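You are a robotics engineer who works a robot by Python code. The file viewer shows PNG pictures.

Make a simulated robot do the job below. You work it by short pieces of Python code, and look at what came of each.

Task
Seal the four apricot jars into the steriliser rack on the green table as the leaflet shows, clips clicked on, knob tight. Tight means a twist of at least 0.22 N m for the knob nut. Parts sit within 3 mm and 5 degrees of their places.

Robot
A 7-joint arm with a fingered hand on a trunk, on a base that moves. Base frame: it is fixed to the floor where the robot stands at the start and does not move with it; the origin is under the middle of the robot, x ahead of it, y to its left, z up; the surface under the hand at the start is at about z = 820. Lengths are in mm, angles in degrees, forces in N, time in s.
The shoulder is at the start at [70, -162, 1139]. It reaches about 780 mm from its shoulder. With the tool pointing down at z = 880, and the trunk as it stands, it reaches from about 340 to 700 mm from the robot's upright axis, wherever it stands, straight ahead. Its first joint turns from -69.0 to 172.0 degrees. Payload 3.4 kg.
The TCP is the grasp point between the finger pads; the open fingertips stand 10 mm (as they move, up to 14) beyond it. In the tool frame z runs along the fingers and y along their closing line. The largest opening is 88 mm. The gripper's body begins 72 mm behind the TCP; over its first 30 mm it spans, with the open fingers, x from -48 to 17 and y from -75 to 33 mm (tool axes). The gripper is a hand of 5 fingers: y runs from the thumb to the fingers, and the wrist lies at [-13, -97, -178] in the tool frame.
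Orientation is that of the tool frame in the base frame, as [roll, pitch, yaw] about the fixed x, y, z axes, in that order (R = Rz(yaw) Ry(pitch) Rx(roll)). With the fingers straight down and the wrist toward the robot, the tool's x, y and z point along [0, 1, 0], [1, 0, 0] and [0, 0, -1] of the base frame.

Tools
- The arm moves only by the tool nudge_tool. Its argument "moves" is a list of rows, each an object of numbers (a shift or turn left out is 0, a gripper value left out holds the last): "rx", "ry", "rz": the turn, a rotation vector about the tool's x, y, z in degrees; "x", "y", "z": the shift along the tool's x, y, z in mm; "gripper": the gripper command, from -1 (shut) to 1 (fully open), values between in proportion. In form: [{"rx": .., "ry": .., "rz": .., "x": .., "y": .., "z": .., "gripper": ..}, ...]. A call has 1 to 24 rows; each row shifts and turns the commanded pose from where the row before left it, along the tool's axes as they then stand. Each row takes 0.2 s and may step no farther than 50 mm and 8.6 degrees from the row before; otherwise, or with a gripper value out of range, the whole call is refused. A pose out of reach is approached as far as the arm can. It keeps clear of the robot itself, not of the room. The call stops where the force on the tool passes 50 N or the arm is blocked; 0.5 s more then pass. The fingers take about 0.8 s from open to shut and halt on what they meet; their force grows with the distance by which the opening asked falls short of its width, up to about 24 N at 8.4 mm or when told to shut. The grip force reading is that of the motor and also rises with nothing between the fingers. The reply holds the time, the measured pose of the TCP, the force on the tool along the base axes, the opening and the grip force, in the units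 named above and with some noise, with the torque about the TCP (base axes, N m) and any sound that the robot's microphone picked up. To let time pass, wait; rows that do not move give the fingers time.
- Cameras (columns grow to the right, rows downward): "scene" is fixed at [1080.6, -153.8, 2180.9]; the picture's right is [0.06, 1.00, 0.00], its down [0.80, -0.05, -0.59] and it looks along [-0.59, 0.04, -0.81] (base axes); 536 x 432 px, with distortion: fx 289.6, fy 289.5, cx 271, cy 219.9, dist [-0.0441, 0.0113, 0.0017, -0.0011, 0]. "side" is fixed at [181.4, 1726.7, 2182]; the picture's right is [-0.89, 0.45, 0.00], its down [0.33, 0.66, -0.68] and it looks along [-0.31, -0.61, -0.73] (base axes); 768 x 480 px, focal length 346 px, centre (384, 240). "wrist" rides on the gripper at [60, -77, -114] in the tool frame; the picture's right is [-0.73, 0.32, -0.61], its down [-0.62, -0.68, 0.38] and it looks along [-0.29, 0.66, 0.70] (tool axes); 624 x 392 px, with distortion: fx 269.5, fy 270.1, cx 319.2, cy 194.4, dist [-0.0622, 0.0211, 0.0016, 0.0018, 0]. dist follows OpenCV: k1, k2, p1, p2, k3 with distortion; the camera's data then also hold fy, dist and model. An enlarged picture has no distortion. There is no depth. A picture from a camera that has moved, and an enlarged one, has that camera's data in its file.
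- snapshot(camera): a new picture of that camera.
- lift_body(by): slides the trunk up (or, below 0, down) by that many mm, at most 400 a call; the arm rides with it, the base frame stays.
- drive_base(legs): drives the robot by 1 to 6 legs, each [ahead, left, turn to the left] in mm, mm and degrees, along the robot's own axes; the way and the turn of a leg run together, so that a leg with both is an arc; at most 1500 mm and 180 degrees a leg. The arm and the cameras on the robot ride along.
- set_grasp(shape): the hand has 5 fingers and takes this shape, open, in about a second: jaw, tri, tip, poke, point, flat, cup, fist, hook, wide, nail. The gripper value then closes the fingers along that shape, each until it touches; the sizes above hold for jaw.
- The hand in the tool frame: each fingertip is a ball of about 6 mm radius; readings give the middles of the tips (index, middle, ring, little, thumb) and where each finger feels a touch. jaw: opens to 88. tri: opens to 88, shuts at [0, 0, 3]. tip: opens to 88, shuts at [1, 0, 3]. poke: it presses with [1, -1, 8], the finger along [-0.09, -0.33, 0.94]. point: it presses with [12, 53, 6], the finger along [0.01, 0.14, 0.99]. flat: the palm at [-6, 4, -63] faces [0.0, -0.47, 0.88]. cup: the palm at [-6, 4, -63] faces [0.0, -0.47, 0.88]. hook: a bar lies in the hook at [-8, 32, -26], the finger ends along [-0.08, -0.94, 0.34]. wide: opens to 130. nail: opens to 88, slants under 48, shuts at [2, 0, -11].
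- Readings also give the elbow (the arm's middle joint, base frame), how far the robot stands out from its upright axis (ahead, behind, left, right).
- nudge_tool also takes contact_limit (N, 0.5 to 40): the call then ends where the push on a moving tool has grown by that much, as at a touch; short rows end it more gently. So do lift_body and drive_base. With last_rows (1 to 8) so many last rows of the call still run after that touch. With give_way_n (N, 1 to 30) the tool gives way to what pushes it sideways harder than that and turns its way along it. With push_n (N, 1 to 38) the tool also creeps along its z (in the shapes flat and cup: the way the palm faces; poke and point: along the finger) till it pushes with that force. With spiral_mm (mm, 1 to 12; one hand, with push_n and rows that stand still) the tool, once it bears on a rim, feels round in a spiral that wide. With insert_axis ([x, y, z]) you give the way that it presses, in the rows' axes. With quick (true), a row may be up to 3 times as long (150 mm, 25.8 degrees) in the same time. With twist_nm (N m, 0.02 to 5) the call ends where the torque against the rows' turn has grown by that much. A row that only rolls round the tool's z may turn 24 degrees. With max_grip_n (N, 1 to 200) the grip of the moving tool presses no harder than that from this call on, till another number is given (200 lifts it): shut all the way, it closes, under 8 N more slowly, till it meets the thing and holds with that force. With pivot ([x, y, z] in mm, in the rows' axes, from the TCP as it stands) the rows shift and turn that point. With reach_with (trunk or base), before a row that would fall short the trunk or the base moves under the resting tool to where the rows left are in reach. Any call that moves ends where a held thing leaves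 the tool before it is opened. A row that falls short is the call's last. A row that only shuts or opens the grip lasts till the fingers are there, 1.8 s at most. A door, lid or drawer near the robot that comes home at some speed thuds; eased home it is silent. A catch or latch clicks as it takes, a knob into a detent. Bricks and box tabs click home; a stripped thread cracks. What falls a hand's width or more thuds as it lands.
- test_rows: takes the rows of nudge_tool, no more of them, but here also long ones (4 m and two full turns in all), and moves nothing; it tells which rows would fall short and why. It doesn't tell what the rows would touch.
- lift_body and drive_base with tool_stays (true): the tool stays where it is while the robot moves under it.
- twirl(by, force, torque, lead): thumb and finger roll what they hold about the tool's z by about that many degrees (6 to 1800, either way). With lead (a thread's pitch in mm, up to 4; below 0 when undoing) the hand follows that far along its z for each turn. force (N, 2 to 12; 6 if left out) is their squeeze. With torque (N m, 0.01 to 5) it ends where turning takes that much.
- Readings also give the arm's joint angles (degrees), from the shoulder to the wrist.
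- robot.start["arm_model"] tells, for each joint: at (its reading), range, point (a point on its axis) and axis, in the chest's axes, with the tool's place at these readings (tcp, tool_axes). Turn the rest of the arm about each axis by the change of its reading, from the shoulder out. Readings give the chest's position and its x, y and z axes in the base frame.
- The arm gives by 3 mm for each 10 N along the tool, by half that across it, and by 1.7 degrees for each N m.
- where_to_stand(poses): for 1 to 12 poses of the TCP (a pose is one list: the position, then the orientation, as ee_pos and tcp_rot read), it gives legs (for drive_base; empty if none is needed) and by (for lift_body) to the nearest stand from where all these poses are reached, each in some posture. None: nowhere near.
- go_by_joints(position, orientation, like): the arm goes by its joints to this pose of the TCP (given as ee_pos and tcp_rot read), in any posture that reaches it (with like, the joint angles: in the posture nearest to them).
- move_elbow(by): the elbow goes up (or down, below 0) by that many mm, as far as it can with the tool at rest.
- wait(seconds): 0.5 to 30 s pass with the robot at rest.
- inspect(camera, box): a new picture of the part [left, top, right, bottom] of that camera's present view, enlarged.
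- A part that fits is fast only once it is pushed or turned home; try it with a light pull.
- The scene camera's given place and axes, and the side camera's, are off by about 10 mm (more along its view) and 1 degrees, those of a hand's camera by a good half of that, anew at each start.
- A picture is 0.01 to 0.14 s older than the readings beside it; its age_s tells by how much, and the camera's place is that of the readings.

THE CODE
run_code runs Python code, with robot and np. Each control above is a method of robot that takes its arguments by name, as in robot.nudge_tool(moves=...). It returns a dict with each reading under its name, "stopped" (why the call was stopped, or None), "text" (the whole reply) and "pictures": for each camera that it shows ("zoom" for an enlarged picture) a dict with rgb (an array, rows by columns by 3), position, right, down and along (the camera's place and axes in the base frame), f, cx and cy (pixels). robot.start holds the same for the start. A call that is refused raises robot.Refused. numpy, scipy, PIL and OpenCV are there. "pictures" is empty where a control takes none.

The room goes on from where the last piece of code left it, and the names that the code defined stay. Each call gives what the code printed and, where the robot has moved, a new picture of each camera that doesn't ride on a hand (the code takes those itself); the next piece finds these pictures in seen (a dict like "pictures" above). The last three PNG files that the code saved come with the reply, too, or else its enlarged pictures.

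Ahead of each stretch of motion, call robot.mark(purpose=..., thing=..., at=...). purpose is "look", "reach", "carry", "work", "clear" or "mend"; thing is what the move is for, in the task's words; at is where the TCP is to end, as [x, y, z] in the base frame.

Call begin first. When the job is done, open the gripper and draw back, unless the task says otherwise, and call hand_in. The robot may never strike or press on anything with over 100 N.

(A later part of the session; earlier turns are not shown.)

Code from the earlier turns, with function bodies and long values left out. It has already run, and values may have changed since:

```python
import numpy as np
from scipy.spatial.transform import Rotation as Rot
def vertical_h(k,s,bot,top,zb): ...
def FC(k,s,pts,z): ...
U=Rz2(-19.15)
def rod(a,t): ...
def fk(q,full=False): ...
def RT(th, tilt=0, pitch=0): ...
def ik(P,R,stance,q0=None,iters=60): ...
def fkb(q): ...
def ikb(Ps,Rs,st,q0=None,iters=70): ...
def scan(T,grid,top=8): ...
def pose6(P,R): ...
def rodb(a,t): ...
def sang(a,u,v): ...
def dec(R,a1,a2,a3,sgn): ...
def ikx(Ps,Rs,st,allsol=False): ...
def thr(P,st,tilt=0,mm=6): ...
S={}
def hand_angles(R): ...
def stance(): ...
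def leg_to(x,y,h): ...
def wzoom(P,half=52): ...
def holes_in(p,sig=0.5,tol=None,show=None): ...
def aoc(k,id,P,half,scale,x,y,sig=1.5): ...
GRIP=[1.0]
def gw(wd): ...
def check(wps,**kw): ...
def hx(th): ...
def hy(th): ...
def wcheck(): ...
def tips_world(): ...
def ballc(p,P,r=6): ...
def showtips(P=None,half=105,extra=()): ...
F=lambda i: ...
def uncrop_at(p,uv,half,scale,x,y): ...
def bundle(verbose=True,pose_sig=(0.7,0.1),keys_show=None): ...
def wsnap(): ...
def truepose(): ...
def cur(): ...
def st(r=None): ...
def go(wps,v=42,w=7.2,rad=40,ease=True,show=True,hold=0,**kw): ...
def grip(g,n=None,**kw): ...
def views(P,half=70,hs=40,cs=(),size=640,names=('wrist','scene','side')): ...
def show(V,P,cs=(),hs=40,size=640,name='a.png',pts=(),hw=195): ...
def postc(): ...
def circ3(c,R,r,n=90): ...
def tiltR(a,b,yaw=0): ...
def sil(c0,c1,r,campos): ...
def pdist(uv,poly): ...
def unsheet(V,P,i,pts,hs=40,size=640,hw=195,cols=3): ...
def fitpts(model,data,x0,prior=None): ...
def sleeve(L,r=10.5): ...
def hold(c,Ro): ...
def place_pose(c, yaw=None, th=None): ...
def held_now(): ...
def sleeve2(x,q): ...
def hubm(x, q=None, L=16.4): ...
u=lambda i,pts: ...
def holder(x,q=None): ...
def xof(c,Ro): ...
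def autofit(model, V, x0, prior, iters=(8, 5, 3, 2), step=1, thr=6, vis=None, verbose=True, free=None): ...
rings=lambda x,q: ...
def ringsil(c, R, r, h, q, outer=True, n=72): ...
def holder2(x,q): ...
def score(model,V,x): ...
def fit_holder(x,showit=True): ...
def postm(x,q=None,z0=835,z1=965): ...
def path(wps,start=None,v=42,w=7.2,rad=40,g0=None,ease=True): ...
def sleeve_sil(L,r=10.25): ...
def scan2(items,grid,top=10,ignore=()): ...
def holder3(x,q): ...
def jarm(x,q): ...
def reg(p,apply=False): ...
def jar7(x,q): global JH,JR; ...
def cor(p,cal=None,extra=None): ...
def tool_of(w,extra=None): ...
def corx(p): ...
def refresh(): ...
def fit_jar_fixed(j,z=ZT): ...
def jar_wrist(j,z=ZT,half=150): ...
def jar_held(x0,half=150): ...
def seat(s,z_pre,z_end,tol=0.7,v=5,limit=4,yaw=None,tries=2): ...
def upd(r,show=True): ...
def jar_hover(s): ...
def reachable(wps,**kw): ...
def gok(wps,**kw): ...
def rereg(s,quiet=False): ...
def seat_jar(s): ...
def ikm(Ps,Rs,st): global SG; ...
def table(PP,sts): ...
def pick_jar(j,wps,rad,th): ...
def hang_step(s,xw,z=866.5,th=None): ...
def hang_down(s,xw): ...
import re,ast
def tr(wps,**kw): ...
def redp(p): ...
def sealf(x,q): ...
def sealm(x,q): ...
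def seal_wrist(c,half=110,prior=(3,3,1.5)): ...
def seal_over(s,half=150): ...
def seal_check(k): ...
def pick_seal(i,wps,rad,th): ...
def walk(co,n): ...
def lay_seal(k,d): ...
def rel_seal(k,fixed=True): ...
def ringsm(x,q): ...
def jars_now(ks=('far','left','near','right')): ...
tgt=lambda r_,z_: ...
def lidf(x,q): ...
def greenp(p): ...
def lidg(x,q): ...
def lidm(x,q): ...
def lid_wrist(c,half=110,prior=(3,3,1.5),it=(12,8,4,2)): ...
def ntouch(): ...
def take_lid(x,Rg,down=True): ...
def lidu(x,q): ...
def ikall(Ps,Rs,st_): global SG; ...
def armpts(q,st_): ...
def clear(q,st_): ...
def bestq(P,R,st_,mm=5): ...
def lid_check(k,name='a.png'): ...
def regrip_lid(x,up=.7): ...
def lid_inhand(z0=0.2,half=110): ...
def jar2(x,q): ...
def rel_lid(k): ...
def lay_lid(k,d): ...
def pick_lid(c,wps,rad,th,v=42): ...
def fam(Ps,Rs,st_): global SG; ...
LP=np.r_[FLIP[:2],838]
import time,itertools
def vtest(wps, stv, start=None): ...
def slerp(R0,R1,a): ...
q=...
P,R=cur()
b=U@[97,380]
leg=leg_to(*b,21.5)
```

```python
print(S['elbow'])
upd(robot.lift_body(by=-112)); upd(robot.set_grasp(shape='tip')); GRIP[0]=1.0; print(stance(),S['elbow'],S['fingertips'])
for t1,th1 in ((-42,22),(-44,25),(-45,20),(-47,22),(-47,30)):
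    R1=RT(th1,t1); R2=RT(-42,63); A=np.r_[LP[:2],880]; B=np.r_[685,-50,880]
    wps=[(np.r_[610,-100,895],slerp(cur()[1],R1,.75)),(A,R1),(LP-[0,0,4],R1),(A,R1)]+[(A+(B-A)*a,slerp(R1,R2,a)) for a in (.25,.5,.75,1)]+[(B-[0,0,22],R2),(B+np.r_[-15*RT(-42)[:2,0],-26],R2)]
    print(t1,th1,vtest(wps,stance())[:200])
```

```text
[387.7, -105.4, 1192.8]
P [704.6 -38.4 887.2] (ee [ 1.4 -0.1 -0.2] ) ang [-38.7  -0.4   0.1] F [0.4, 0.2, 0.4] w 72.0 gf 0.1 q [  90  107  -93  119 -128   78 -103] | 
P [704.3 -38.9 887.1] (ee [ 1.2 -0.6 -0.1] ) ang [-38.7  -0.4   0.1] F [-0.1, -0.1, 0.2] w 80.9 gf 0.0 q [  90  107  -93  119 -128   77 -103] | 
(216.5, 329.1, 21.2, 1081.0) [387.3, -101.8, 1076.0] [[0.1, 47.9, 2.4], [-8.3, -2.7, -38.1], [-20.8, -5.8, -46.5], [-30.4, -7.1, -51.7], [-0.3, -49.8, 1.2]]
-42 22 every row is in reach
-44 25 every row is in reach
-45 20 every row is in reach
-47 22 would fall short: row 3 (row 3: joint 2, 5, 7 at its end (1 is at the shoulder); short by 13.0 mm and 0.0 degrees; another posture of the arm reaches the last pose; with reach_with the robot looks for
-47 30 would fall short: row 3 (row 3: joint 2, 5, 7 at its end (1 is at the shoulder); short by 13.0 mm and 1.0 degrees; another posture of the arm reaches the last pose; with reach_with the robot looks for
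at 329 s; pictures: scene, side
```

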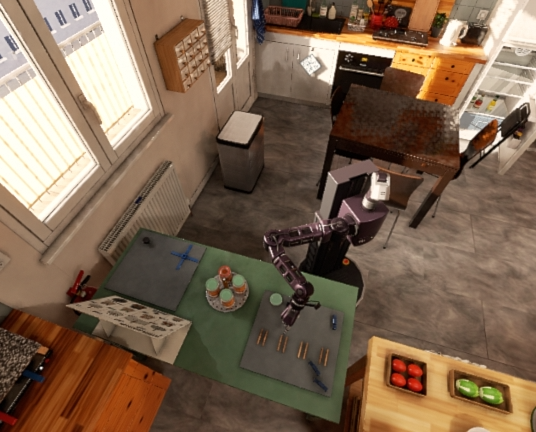

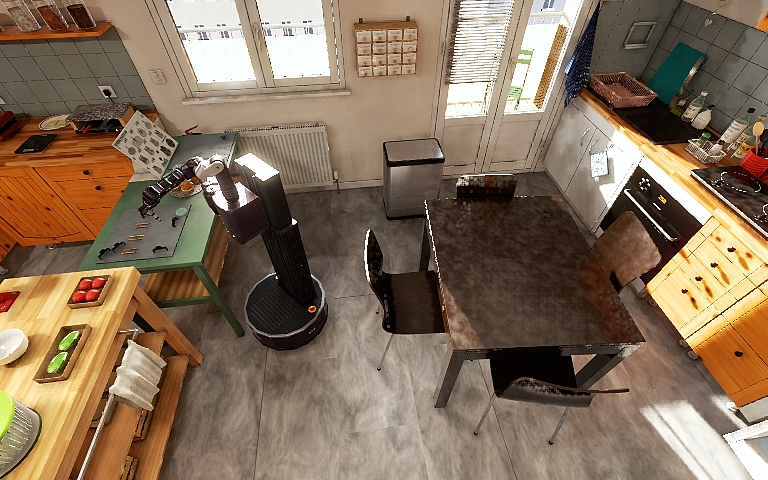

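```python
R1=RT(16,-42); tipc=np.array([0,0,2.8]); B0=np.r_[LP[:2],835.2]; G=B0-R1@tipc; P,R=cur()
wps=[(np.r_[620,-100,897],slerp(R,R1,.7),gw(70)),(G+[0,0,42],R1,gw(68)),(G+[0,0,17],R1)]
gok(wps,v=30,w=6,rad=[25,10])
def lidu_wrist(c,it=(12,8,4,2)):
    w=wzoom(np.array(c[:3]),110); cc=[]
    for o in ((0,0,0),(2,0,0),(-2,0,0),(0,2,0),(0,-2,0)):
        x=autofit(lidu,[w],np.array(c[:3])+o,[3,3,1.5],iters=it,thr=3,verbose=False); cc.append((score(lidu,[w],x),x))
    x=max(cc,key=lambda a:a[0])[1]; P,R=cur(); print('lid',x.round(1),'pinch centre - lid',(P+R@tipc-x).round(1)); return x,w
x,w=lidu_wrist([*LP[:2],838]); print(tips_world().round(1)[[0,4]],S['elbow'])
V=[w]+views(x,names=('scene','side')); show(V,x,lambda z:list(lidu(x,cor(z)).values()),hs=90,size=640)
```

```text
reach: 16 rows, min margin 4.0 | every row is in reach
P [568.9 -93.7 852.7] (ee [ 1.6  1.3 -0.4] ) ang [ 16.  -42.1   0.1] F [0.8, 0.1, 0.5] w 70.1 gf 0.0 q [  87  141 -113  139 -164   46 -157] | 
   off target [-0.4 -0.2 -1.6] [-0.1  0.1 -0. ] stopped: None
lid [567.5 -95.4 838.9] pinch centre - lid [ 1.9 -0.1 11.7]
[[ 608.4  -85.3  850.4]
 [ 530.  -107.   850.6]] [208.4, -78.2, 1083.8]
at 334 s; pictures: scene, side, a.png
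```

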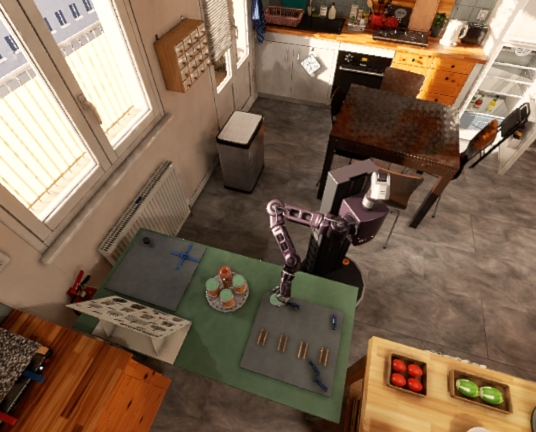

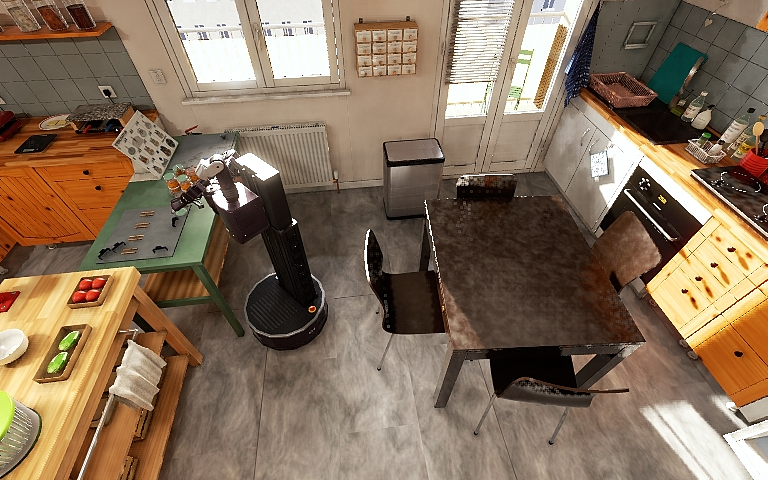

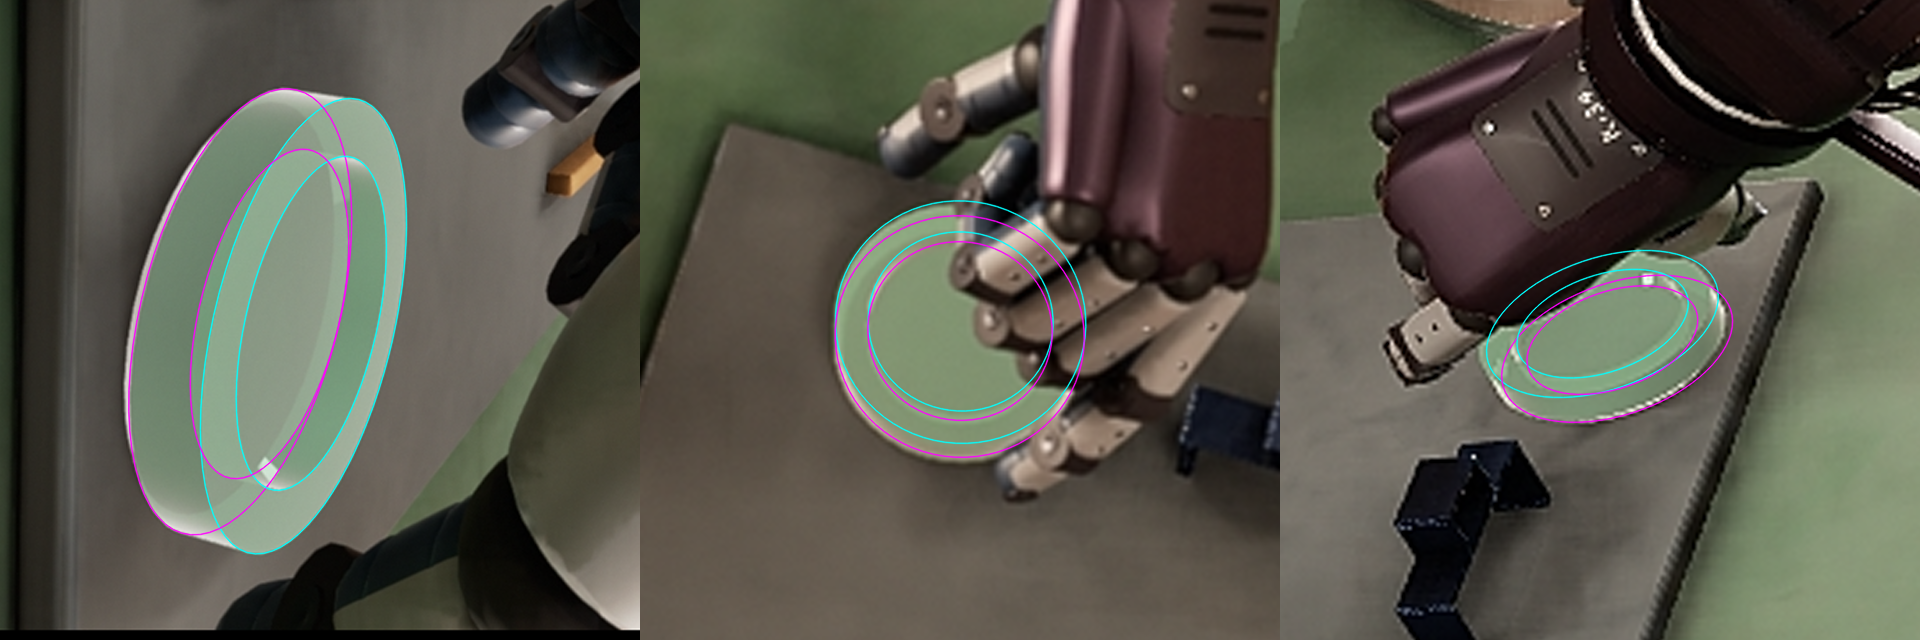

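```python
P,R=cur(); e=np.array([-1.3,.2,0])
wps=[(P+e+[0,0,-8],R1),(P+e+[0,0,-13],R1),(P+e+[0,0,-19],R1)]
if reachable(wps,v=3,rad=2):
    go(wps,v=3,rad=2,contact_limit=1.8)
    x,w=lidu_wrist(x,it=(8,4,2)); print(tips_world().round(1)[[0,4]]); d=cur()[0]+cur()[1]@tipc-x; print('along',(d@RT(16)[:,1]).round(1),'lateral',(d@RT(16)[:,0]).round(1))
    V=[w]+views(x,names=('scene','side')); show(V,x,lambda z:list(lidu(x,cor(z)).values()),pts=tips_world()[[0,4]],hs=70,size=640)
```

```text
reach: 8 rows, min margin 2.0 | every row is in reach
P [566.8 -93.6 836.3] (ee [2.  0.5 0.5] ) ang [ 15.8 -42.1  -0.1] F [-1.7, 0.5, 3.6] w 67.7 gf 5.1 q [  94  143 -117  138 -163   47 -164] | touch: [[2.1, 38.1, 8.4], -, -, -, [3.2, -43.5, 9.1]] | stopped in row 8: the force on the tool changed by as much as was asked; the commanded pose now lies on the row's line, as far along as the tool got
   off target [-0.8 -0.2  2.6] [-0.1 -0.1 -0.2] stopped: stopped in row 8: the force on the tool changed by as much as was asked; the commanded pose now lies on the row's line, as far along as the tool got
lid [567.8 -96.6 839.2] pinch centre - lid [-0.5  1.2 -5. ]
[[ 601.3  -86.6  833.1]
 [ 529.9 -105.4  834.4]]
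along -0.1 lateral 1.3
at 336 s; pictures: scene, side, a.png
```

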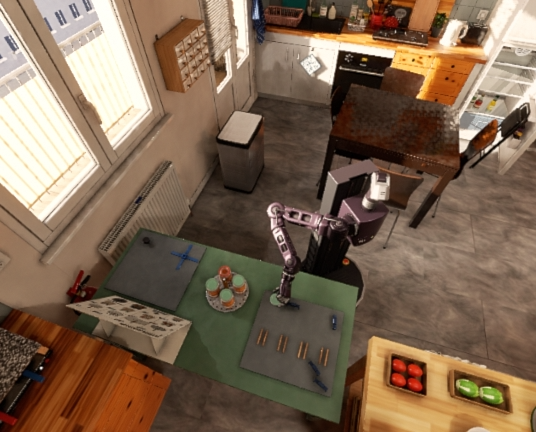

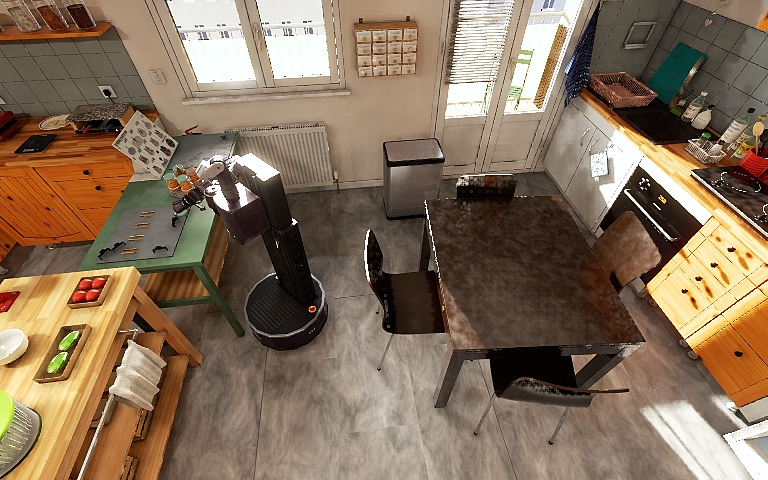

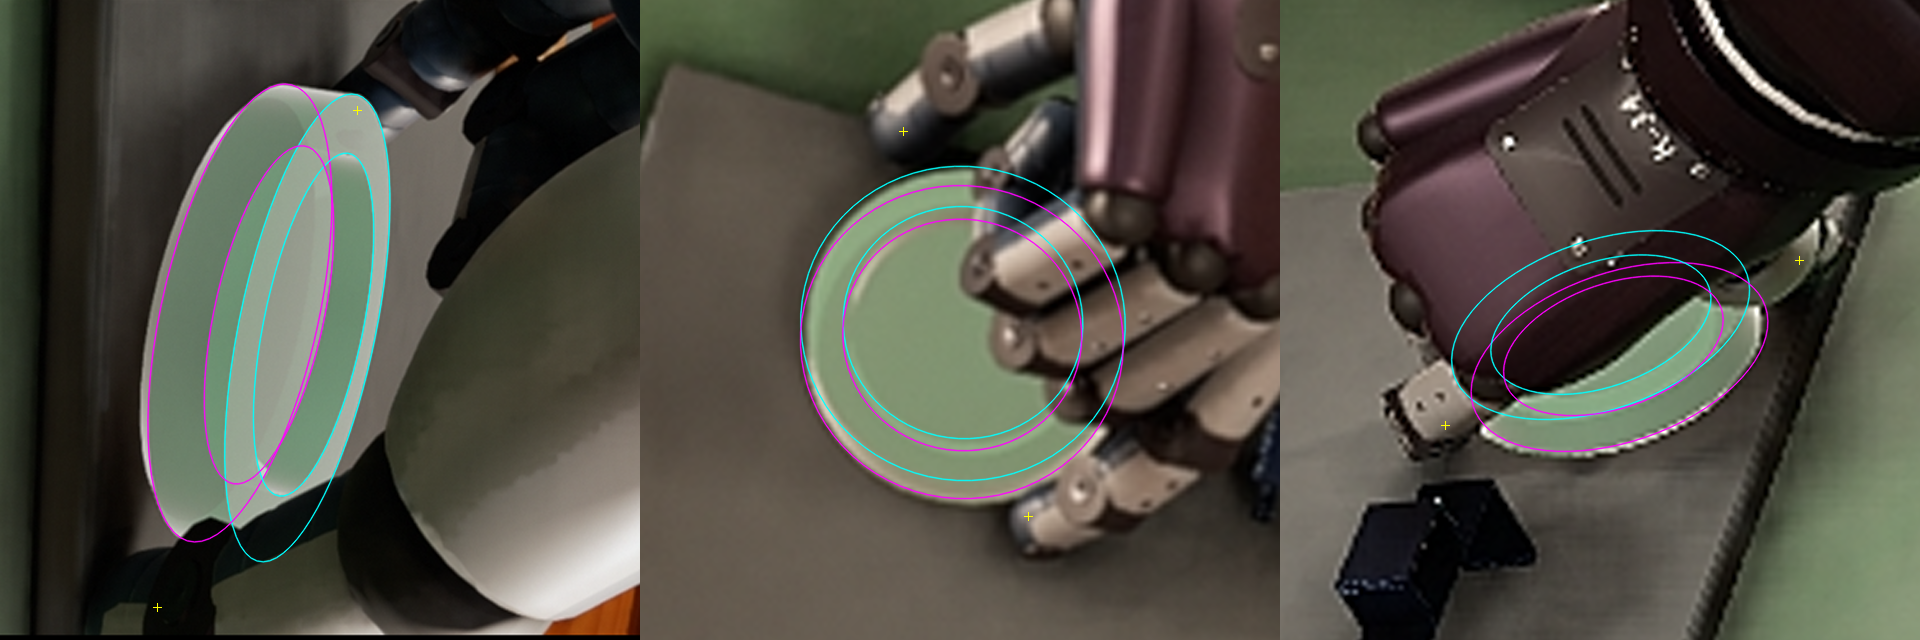

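```python
P,R=cur(); xi=RT(16)[:,0]; go([(P-xi*.5+[0,0,1.4],R)],v=3,hold=2)
w=wzoom(x,110); cc=[]
for o in itertools.product((-1.5,0,1.5),(-1.5,0,1.5),(-1,0,1)):
    x_=autofit(lidu,[w],x+o,[3,3,3],iters=(4,2),thr=3,verbose=False); cc.append((score(lidu,[w],x_),x_))
cc.sort(key=lambda a:-a[0]); [print(round(a,1),b.round(1)) for a,b in cc[:4]]; x=cc[0][1]
d=cur()[0]+cur()[1]@tipc-x; print('along',(d@RT(16)[:,1]).round(1),'lateral',(d@xi).round(1),'z',d[2].round(1),S['fingertips'])
V=[w]+views(x,names=('scene','side')); show(V,x,lambda z:list(lidu(x,cor(z)).values()),pts=tips_world()[[0,4]],hs=70,size=640)
```

```text
P [566.5 -93.6 836.6] (ee [ 1.3  0.6 -0.8] ) ang [ 16. -42.  -0.] F [0.1, 0.4, 0.3] w 62.4 gf 2.3 q [  94  143 -117  138 -163   47 -164] | mean force: [-0.61, 0.07, 0.72] | touch: [[3.3, 36.1, 9.2], -, -, -, -]
   off target [-0.4  0.5 -1.1] [0.1 0.1 0.2] stopped: None
14.5 [566.6 -96.6 838.7]
14.5 [566.6 -96.5 838.7]
14.5 [566.6 -96.5 838.7]
14.5 [566.5 -96.6 838.7]
along 0.7 lateral 1.0 z -4.2 [[-0.5, 34.2, 4.4], [-8.2, -3.0, -43.8], [-21.2, -5.4, -50.2], [-28.8, -6.1, -54.3], [-0.7, -36.3, 3.3]]
at 338 s; pictures: scene, side, a.png
```

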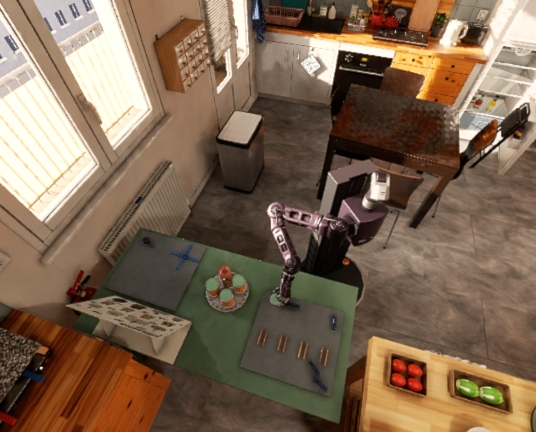

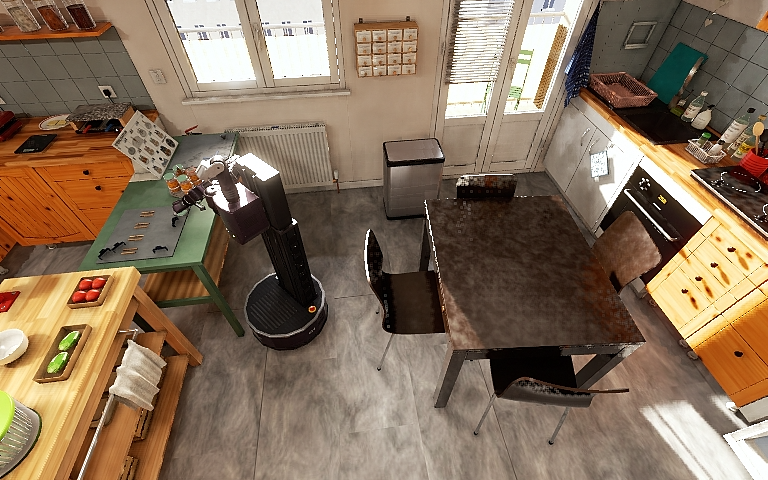

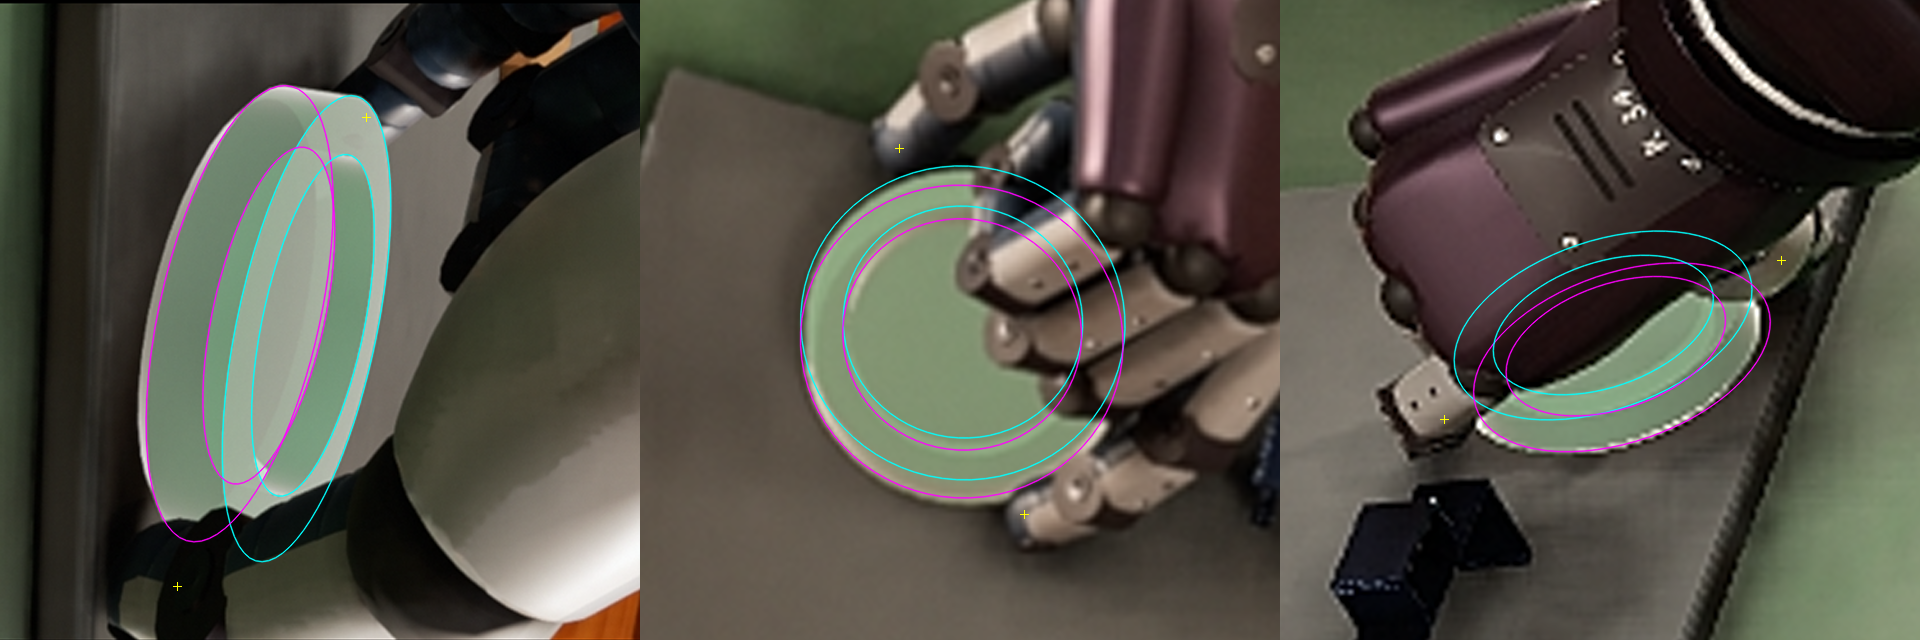

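```python
P,R=cur(); dz=R.T@[0,0,.7]
upd(robot.nudge_tool(moves=[dict(zip('xyz',dz.round(2).tolist())),{'gripper':-1.0}],max_grip_n=6)); GRIP[0]=-1; print(S['fingertips'])
def lidu5(x,q):
    R=tiltR(x[3],x[4]); c=np.array(x[:3]); up=R[:,2]
    return {'t':circ3(c,R,28.9,72),'b':circ3(c-9.3*up,R,28.9,72),'i0':circ3(c,R,21.35,60)}
def flip_inhand(c0,Ro0):
    w=wzoom(c0,120); cc=[]
    def mdl(x,q):
        R=Rot.from_rotvec(Ro0@[x[3],x[4],0],degrees=True).as_matrix()@Ro0; c=np.array(x[:3]); up=R[:,2]
        return {'t':circ3(c,R,28.9,72),'b':circ3(c-9.3*up,R,28.9,72),'i0':circ3(c,R,21.35,60)}
    yy=cur()[1][:,1]; a=Ro0.T@yy
    for ang in (0,-6,6,-12,12):
        x=autofit(mdl,[w],[*c0,*(a[:2]*ang)],[2,2,2,8,8],iters=(8,4,2),thr=3,verbose=False); cc.append((score(mdl,[w],x),x))
    sc,x=max(cc,key=lambda a:a[0]); Ro=Rot.from_rotvec(Ro0@[x[3],x[4],0],degrees=True).as_matrix()@Ro0; hold(x[:3],Ro)
    f=tips_world()[[0,4]]; print('score',round(sc,1),'turned over by',np.degrees(np.arccos(Ro[2,2])).round(1),'tips in lid frame',((f-x[:3])@Ro).round(1).tolist())
    V=[w]+views(x[:3],names=('scene','side')); show(V,x[:3],lambda z:list(mdl(x,cor(z)).values()),hs=80,size=640)
    return x[:3],Ro
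c,Ro=flip_inhand(x,RT(16)@np.diag([1,-1,-1.]))
```

```text
P [568.2 -94.2 838. ] (ee [ 1.5  0.4 -0. ] ) ang [ 16. -42.  -0.] F [-0.4, -0.7, 1.3] w 57.6 gf 6.1 q [  94  143 -116  138 -163   47 -164] | touch: [[1.0, 28.8, 5.9], -, -, -, [-0.2, -28.2, 2.8]]
[[-0.2, 33.1, 4.2], [-8.2, -3.1, -41.9], [-21.1, -6.0, -48.3], [-30.0, -7.4, -53.2], [-0.9, -32.6, 3.8]]
in hand [-2.48 -0.3   0.12] [-0.67   0.001 -0.742]
score 13.0 turned over by 0.1 tips in lid frame [[-1.0, -33.4, -4.5], [-1.3, 32.3, -3.8]]
at 339 s; pictures: scene, side, a.png
```

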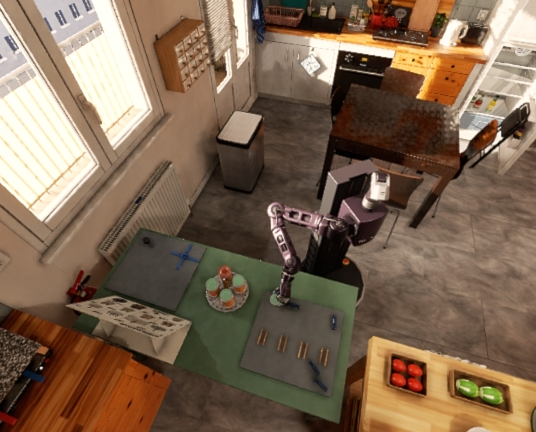

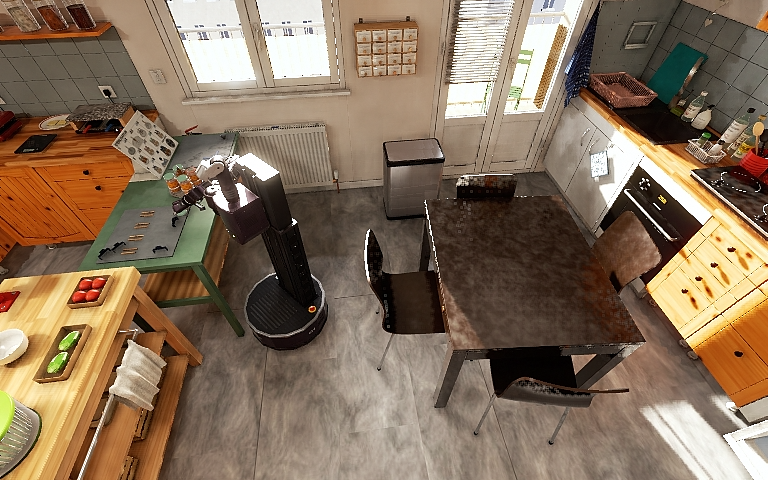

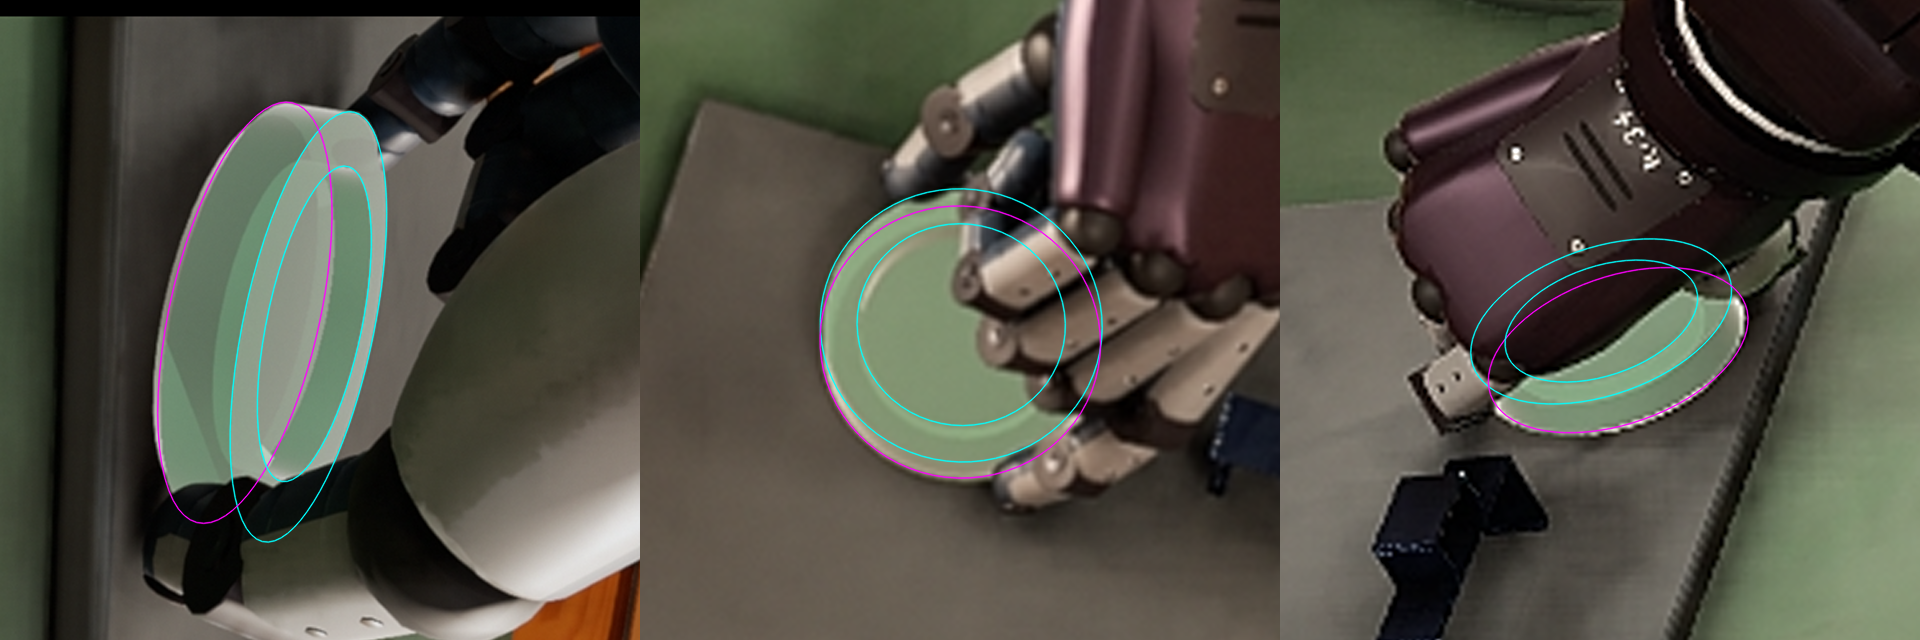

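```python
P,R=cur(); R2=RT(-42,62); B=np.r_[688,-66,872]
wps=[(P+[0,0,36],R),(np.r_[600,-88,886],slerp(R,R2,.22)),(np.r_[688,-66,882],slerp(R,R2,.95)),(B,R2)]
robot.mark(purpose='mend',thing='green lid',at=[688,-66,860])
gok(wps,v=22,w=6.5,rad=[12,30,6])
c,Ro=flip_inhand(*held_now()); print(S['elbow'],S['fingertips'])
```

```text
reach: 23 rows, min margin 3.0 | every row is in reach
P [687.8 -65.3 871.4] (ee [ 0.5 -0.9  0.8] ) ang [-42.   62.1   0. ] F [0.1, 0.2, 0.3] w 55.0 gf 6.1 q [ 108  134 -119  107  -70   14 -148] | touch: [[0.9, 29.2, 4.4], -, -, -, [2.0, -27.2, 2.5]]
   off target [-0.2  0.7 -0.6] [ 0.1 -0.   0. ] stopped: None
in hand [-1.2  -1.01 -0.64] [-0.647 -0.    -0.762]
score 10.6 turned over by 102.4 tips in lid frame [[-2.4, -34.1, -4.3], [-0.7, 31.0, -5.0]]
[252.6, -83.9, 1002.3] [[-0.2, 33.1, 4.2], [-7.9, -2.7, -48.5], [-20.9, -4.4, -54.8], [-31.3, -4.6, -59.2], [1.5, -32.0, 3.6]]
at 344 s; pictures: scene, side, a.png
```

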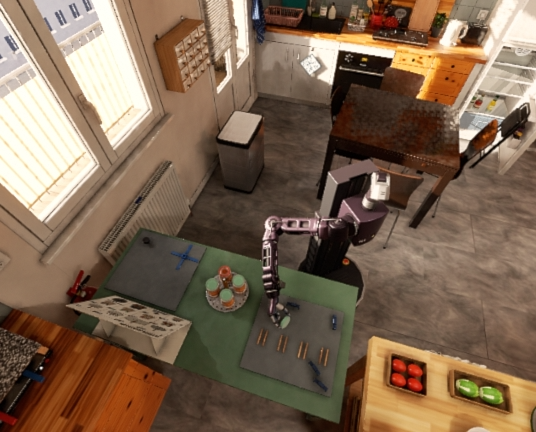

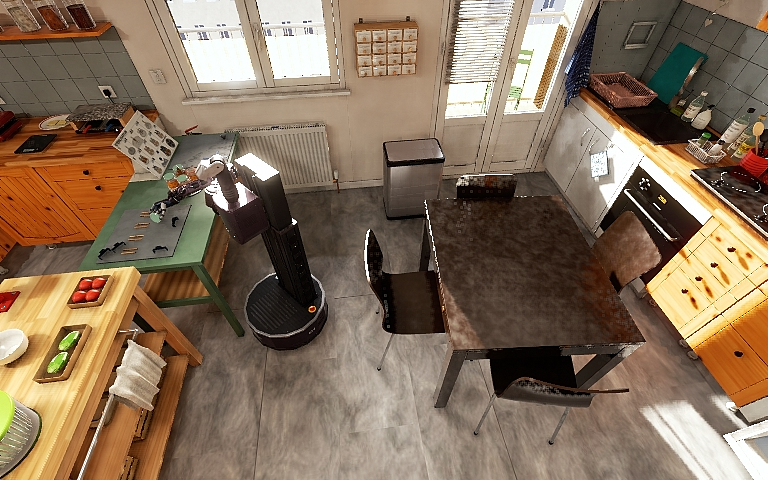

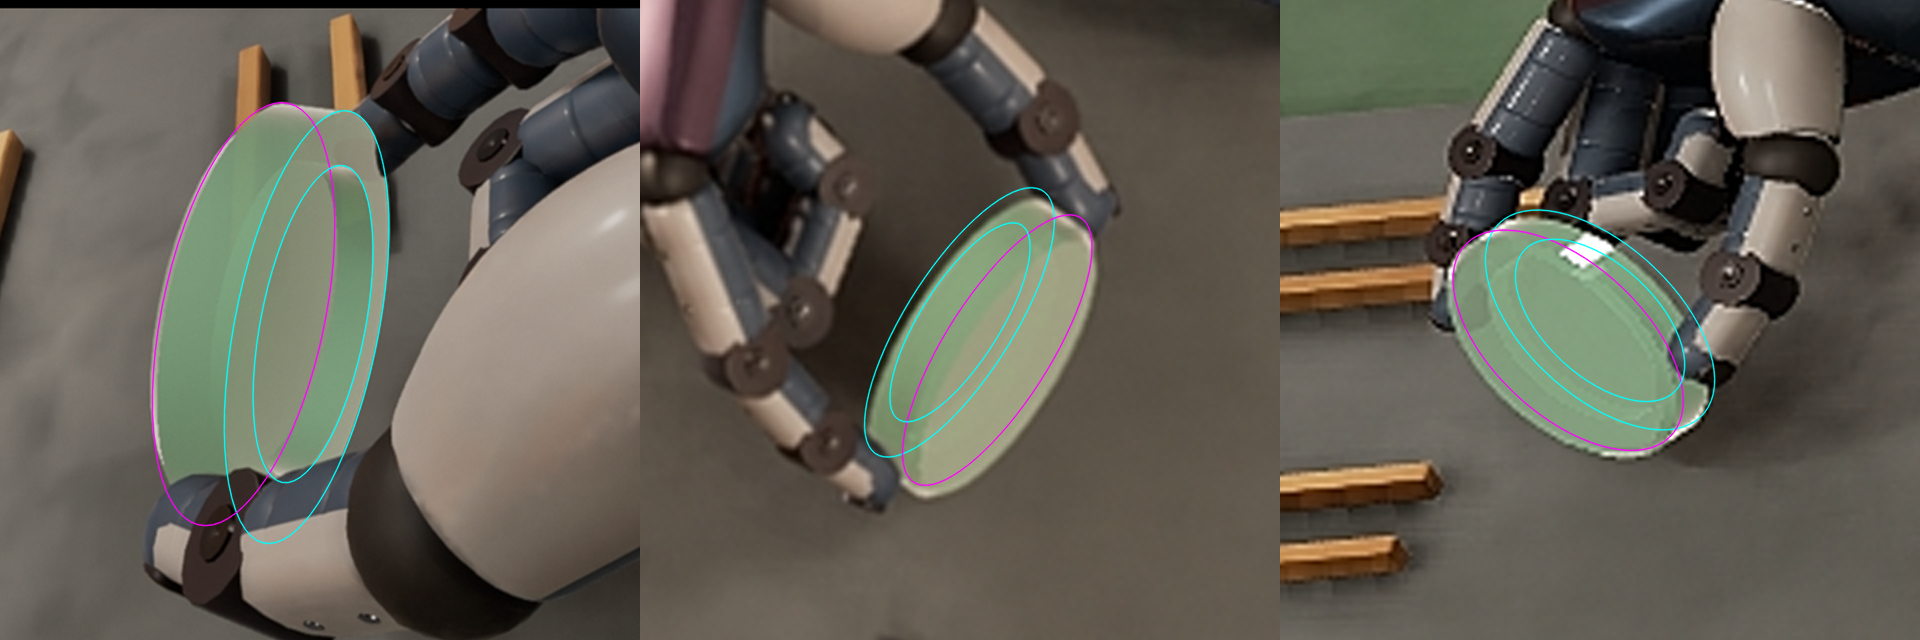

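```python
P,R=cur(); print('gap',(c[2]-28.9*np.sqrt(1-Ro[2,2]**2)-829).round(1))
go([(P+[0,0,-9],R),(P+[0,0,-17],R)],v=3,rad=2,contact_limit=2.5)
c,Ro=flip_inhand(*held_now()); print('gap',(c[2]-28.9*np.sqrt(1-Ro[2,2]**2)-829).round(1),S['text'])
```

```text
gap 13.5
P [688.  -64.9 857.8] (ee [ 1.2 -0.8  1. ] ) ang [-41.8  62.1   0.1] F [-0.8, 0.2, 0.6] w 56.6 gf 6.5 q [ 112  135 -122  105  -69   14 -151] | touch: [[0.4, 29.5, 4.9], -, -, -, [1.1, -26.8, 3.4]] | stopped in row 8: the force on the tool changed by as much as was asked; the commanded pose now lies on the row's line, as far along as the tool got
   off target [0.3 0.4 3.4] [0.  0.1 0.2] stopped: stopped in row 8: the force on the tool changed by as much as was asked; the commanded pose now lies on the row's line, as far along as the tool got
in hand [-1.85  0.63  1.02] [-0.649  0.    -0.761]
score 11.3 turned over by 102.5 tips in lid frame [[-0.8, -32.5, -3.5], [0.3, 32.2, -2.5]]
gap -1.5 t: 346.5
ee_pos: [689.2, -65.7, 858.8]
tcp_rot: [-179.9, -62.2, 48.0]
force: [-0.8, 0.2, 0.6]
ft_torque: [-0.02, -0.02, -0.02]
gripper_width: 56.6
grasp_force: 6.5
shape: tip
fingertips: [[-0.2, 33.1, 4.2], [-7.9, -2.7, -48.5], [-21.9, -2.9, -54.4], [-31.3, -4.6, -59.2], [0.0, -31.6, 2.7]]
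touch: [[0.4, 29.5, 4.9], -, -, -, [1.1, -26.8, 3.4]]
joint angles: [111.8, 135.0, -122.1, 105.2, -69.4, 14.4, -150.6]
elbow: [255.6, -83.8, 991.8]
joints allow a turn about the tool's z of: [130.0, -10.0]
trunk travel left (down, up): [-566.0, 374.0]
robot x, y, heading: [216.5, 329.1, 21.2]
stands out: [327.0, 261.0, 261.0, 603.0]
chest position: [214.6, 325.8, 1079.6]
chest axes: [[0.9319, 0.3626, 0.001], [-0.3626, 0.9319, 0.0024], [-0.0001, -0.0026, 1.0]]
stopped in row 8: the force on the tool changed by as much as was asked; the commanded pose now lies on the row's line, as far along as the tool got
at 346 s; pictures: scene, side, a.png
```

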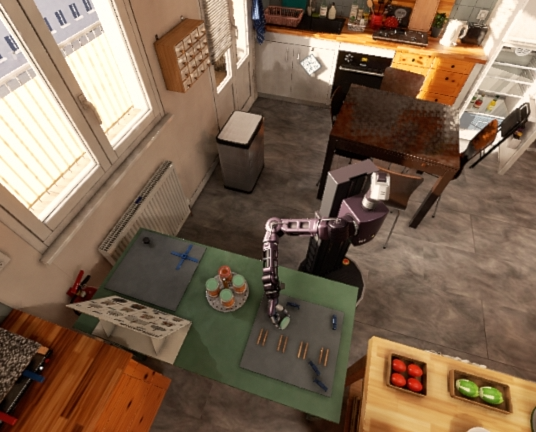

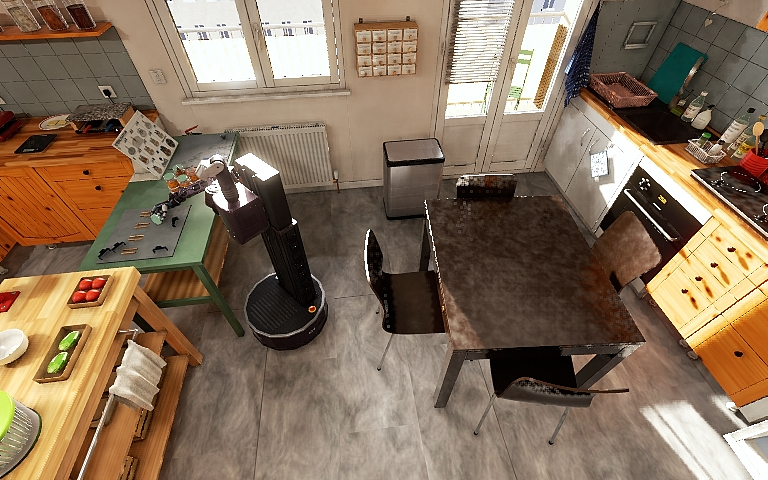

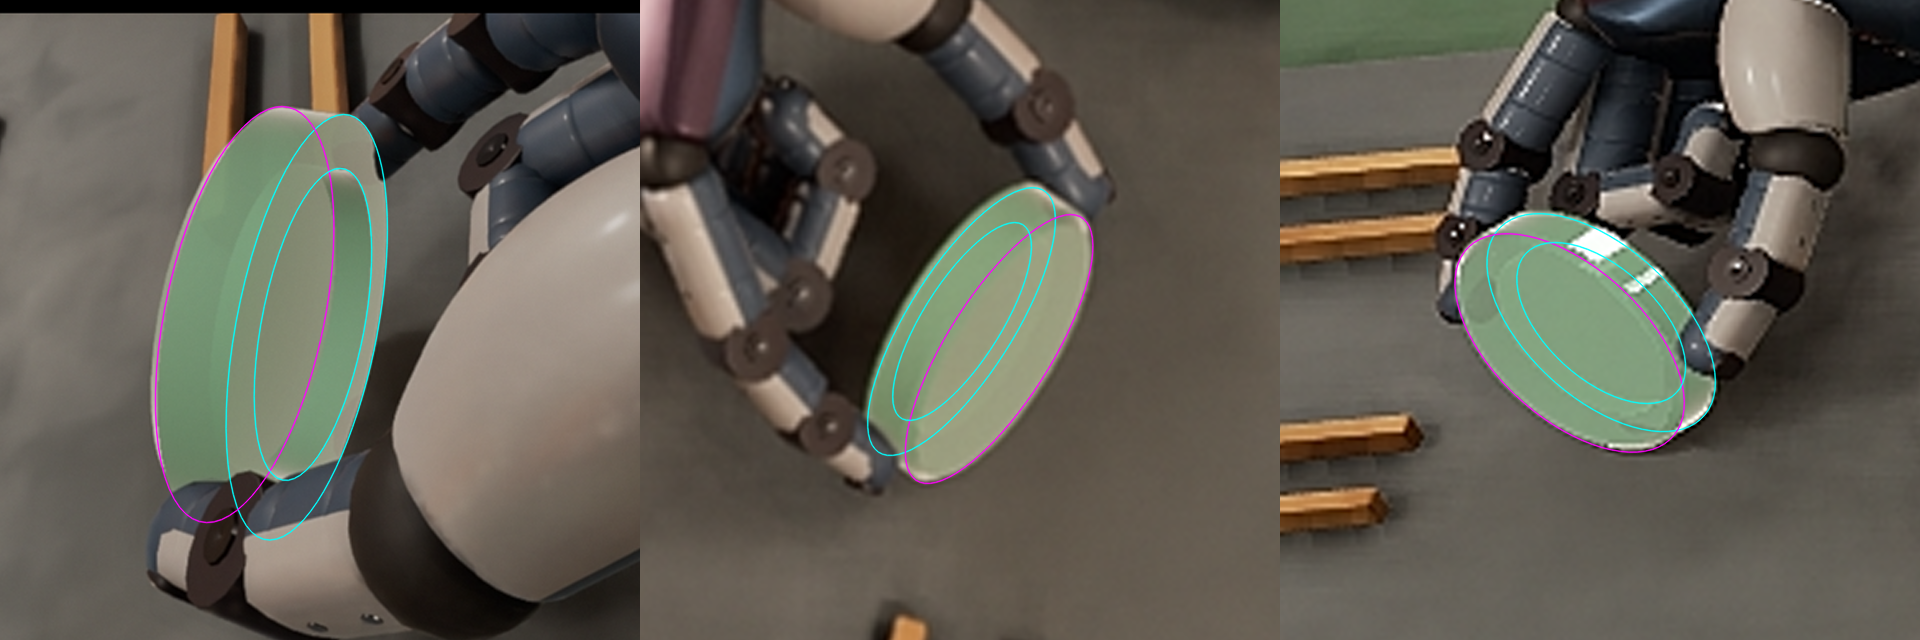

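```python
P,R=cur(); xi=RT(-42)[:,0]
go([(P-xi*2+[0,0,-1.8],R),(P-xi*10+[0,0,-3.6],R)],v=2.5,rad=1,contact_limit=8,max_grip_n=4)
c0,Ro0=held_now(); Ro0=Rot.from_rotvec(R[:,1]*10,degrees=True).as_matrix()@Ro0; print(np.degrees(np.arccos(Ro0[2,2])))
c,Ro=flip_inhand(c0,Ro0)
```

```text
P [680.7 -73.  856. ] (ee [ 1.  -0.4 -0.6] ) ang [-41.9  62.    0. ] F [0.2, -0.2, 0.9] w 55.5 gf 3.5 q [ 114  137 -122  104  -68   18 -154] | touch: [[0.7, 28.3, 4.2], -, -, -, [1.6, -27.1, 3.1]]
   off target [-0.7 -0.6  1.7] [-0.1 -0.  -0.1] stopped: None
112.47224090787563
in hand [-0.25 -3.63 -3.27] [-0.88   0.016 -0.475]
score 15.4 turned over by 123.7 tips in lid frame [[-6.5, -36.8, -3.0], [-5.2, 27.9, -3.5]]
at 348 s; pictures: scene, side, a.png
```

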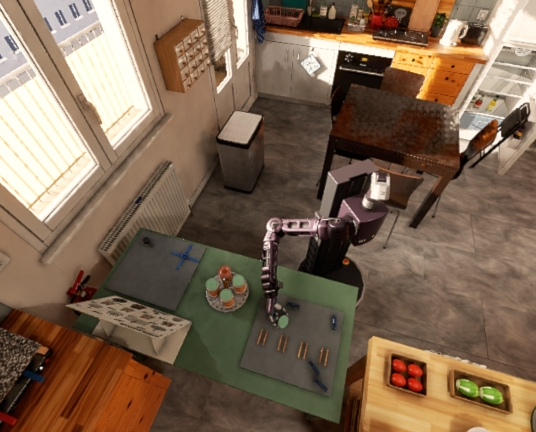

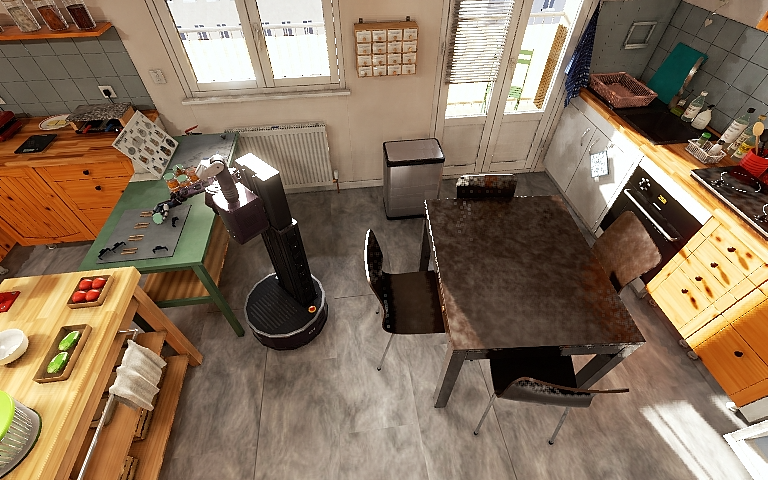

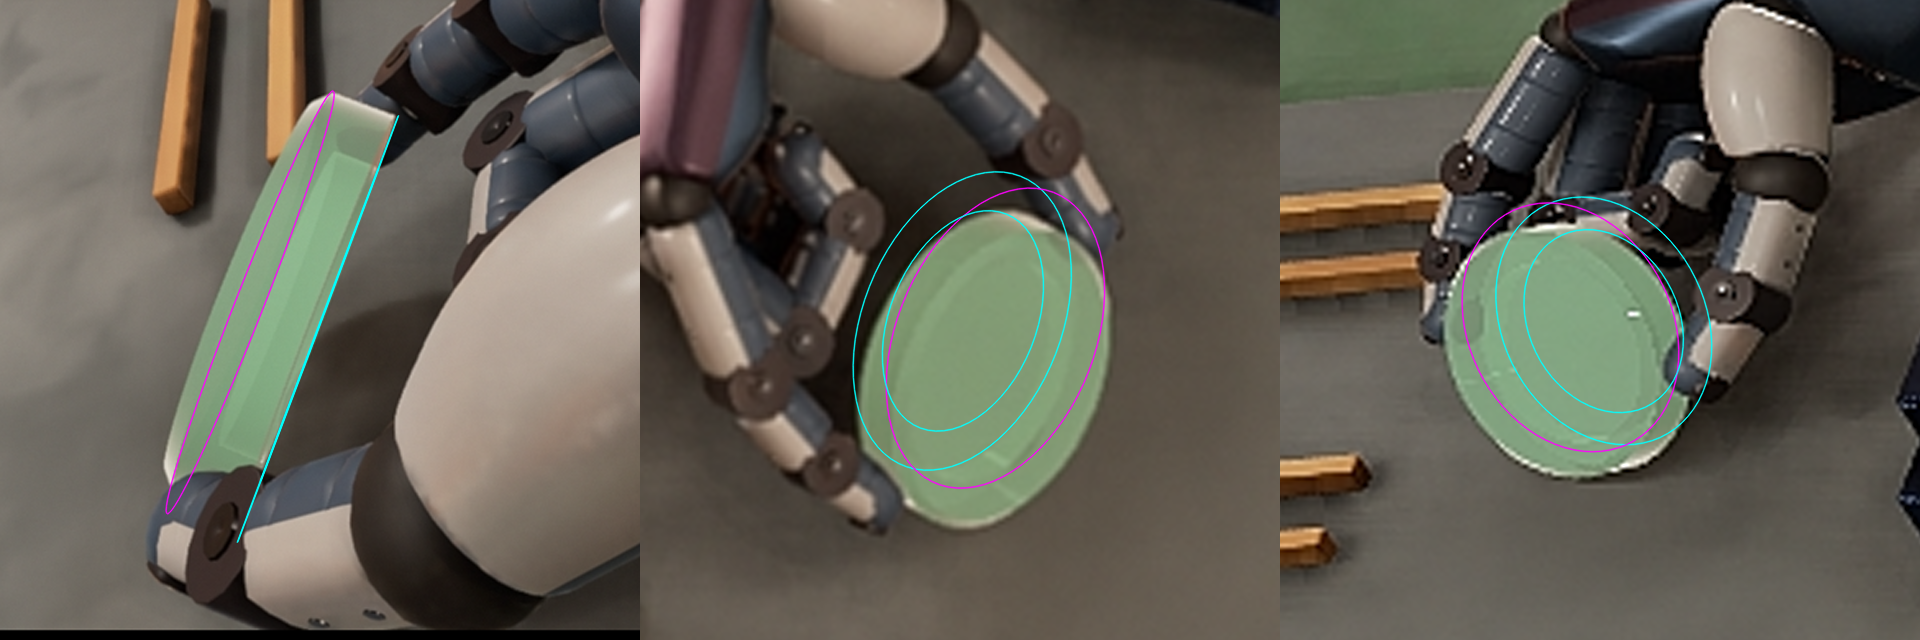

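```python
P,R=cur()
wps=[(P-xi*14+[0,0,0],R),(P-xi*34+[0,0,4],R),(P-xi*40+[0,0,30],slerp(R,RT(-40),.25))]
if reachable(wps,v=9,rad=5):
    grip(gw(70),200); go(wps,v=9,rad=5)
    Pc=np.r_[P[:2]-14*xi[:2],838]; V=views(Pc,130); show(V,Pc,hs=90,size=640)
```

```text
reach: 9 rows, min margin -2.0 | every row is in reach
P [680.6 -73.  855.8] (ee [ 1.  -0.5 -0.6] ) ang [-41.9  62.    0. ] F [-0.3, 0.7, -0.6] w 71.0 gf 0.0 q [ 114  137 -122  104  -68   18 -154] | mean force: [0.12, -0.18, 0.2]
   tips [[0.1, 40.7, 3.1], [-7.3, -2.9, -39.8], [1.1, -42.1, 3.5]]
P [ 655.8 -101.8  885. ] (ee [ 0.6 -0.2  0.9] ) ang [-41.5  46.5  -0.4] F [0.0, -0.2, 0.4] w 71.8 gf 0.1 q [  90  134 -107  108  -78   18 -140] | 
   off target [ 1.9  0.9 -0.9] [-0.3 -0.3 -0. ] stopped: None
at 352 s; pictures: scene, side, a.png
```

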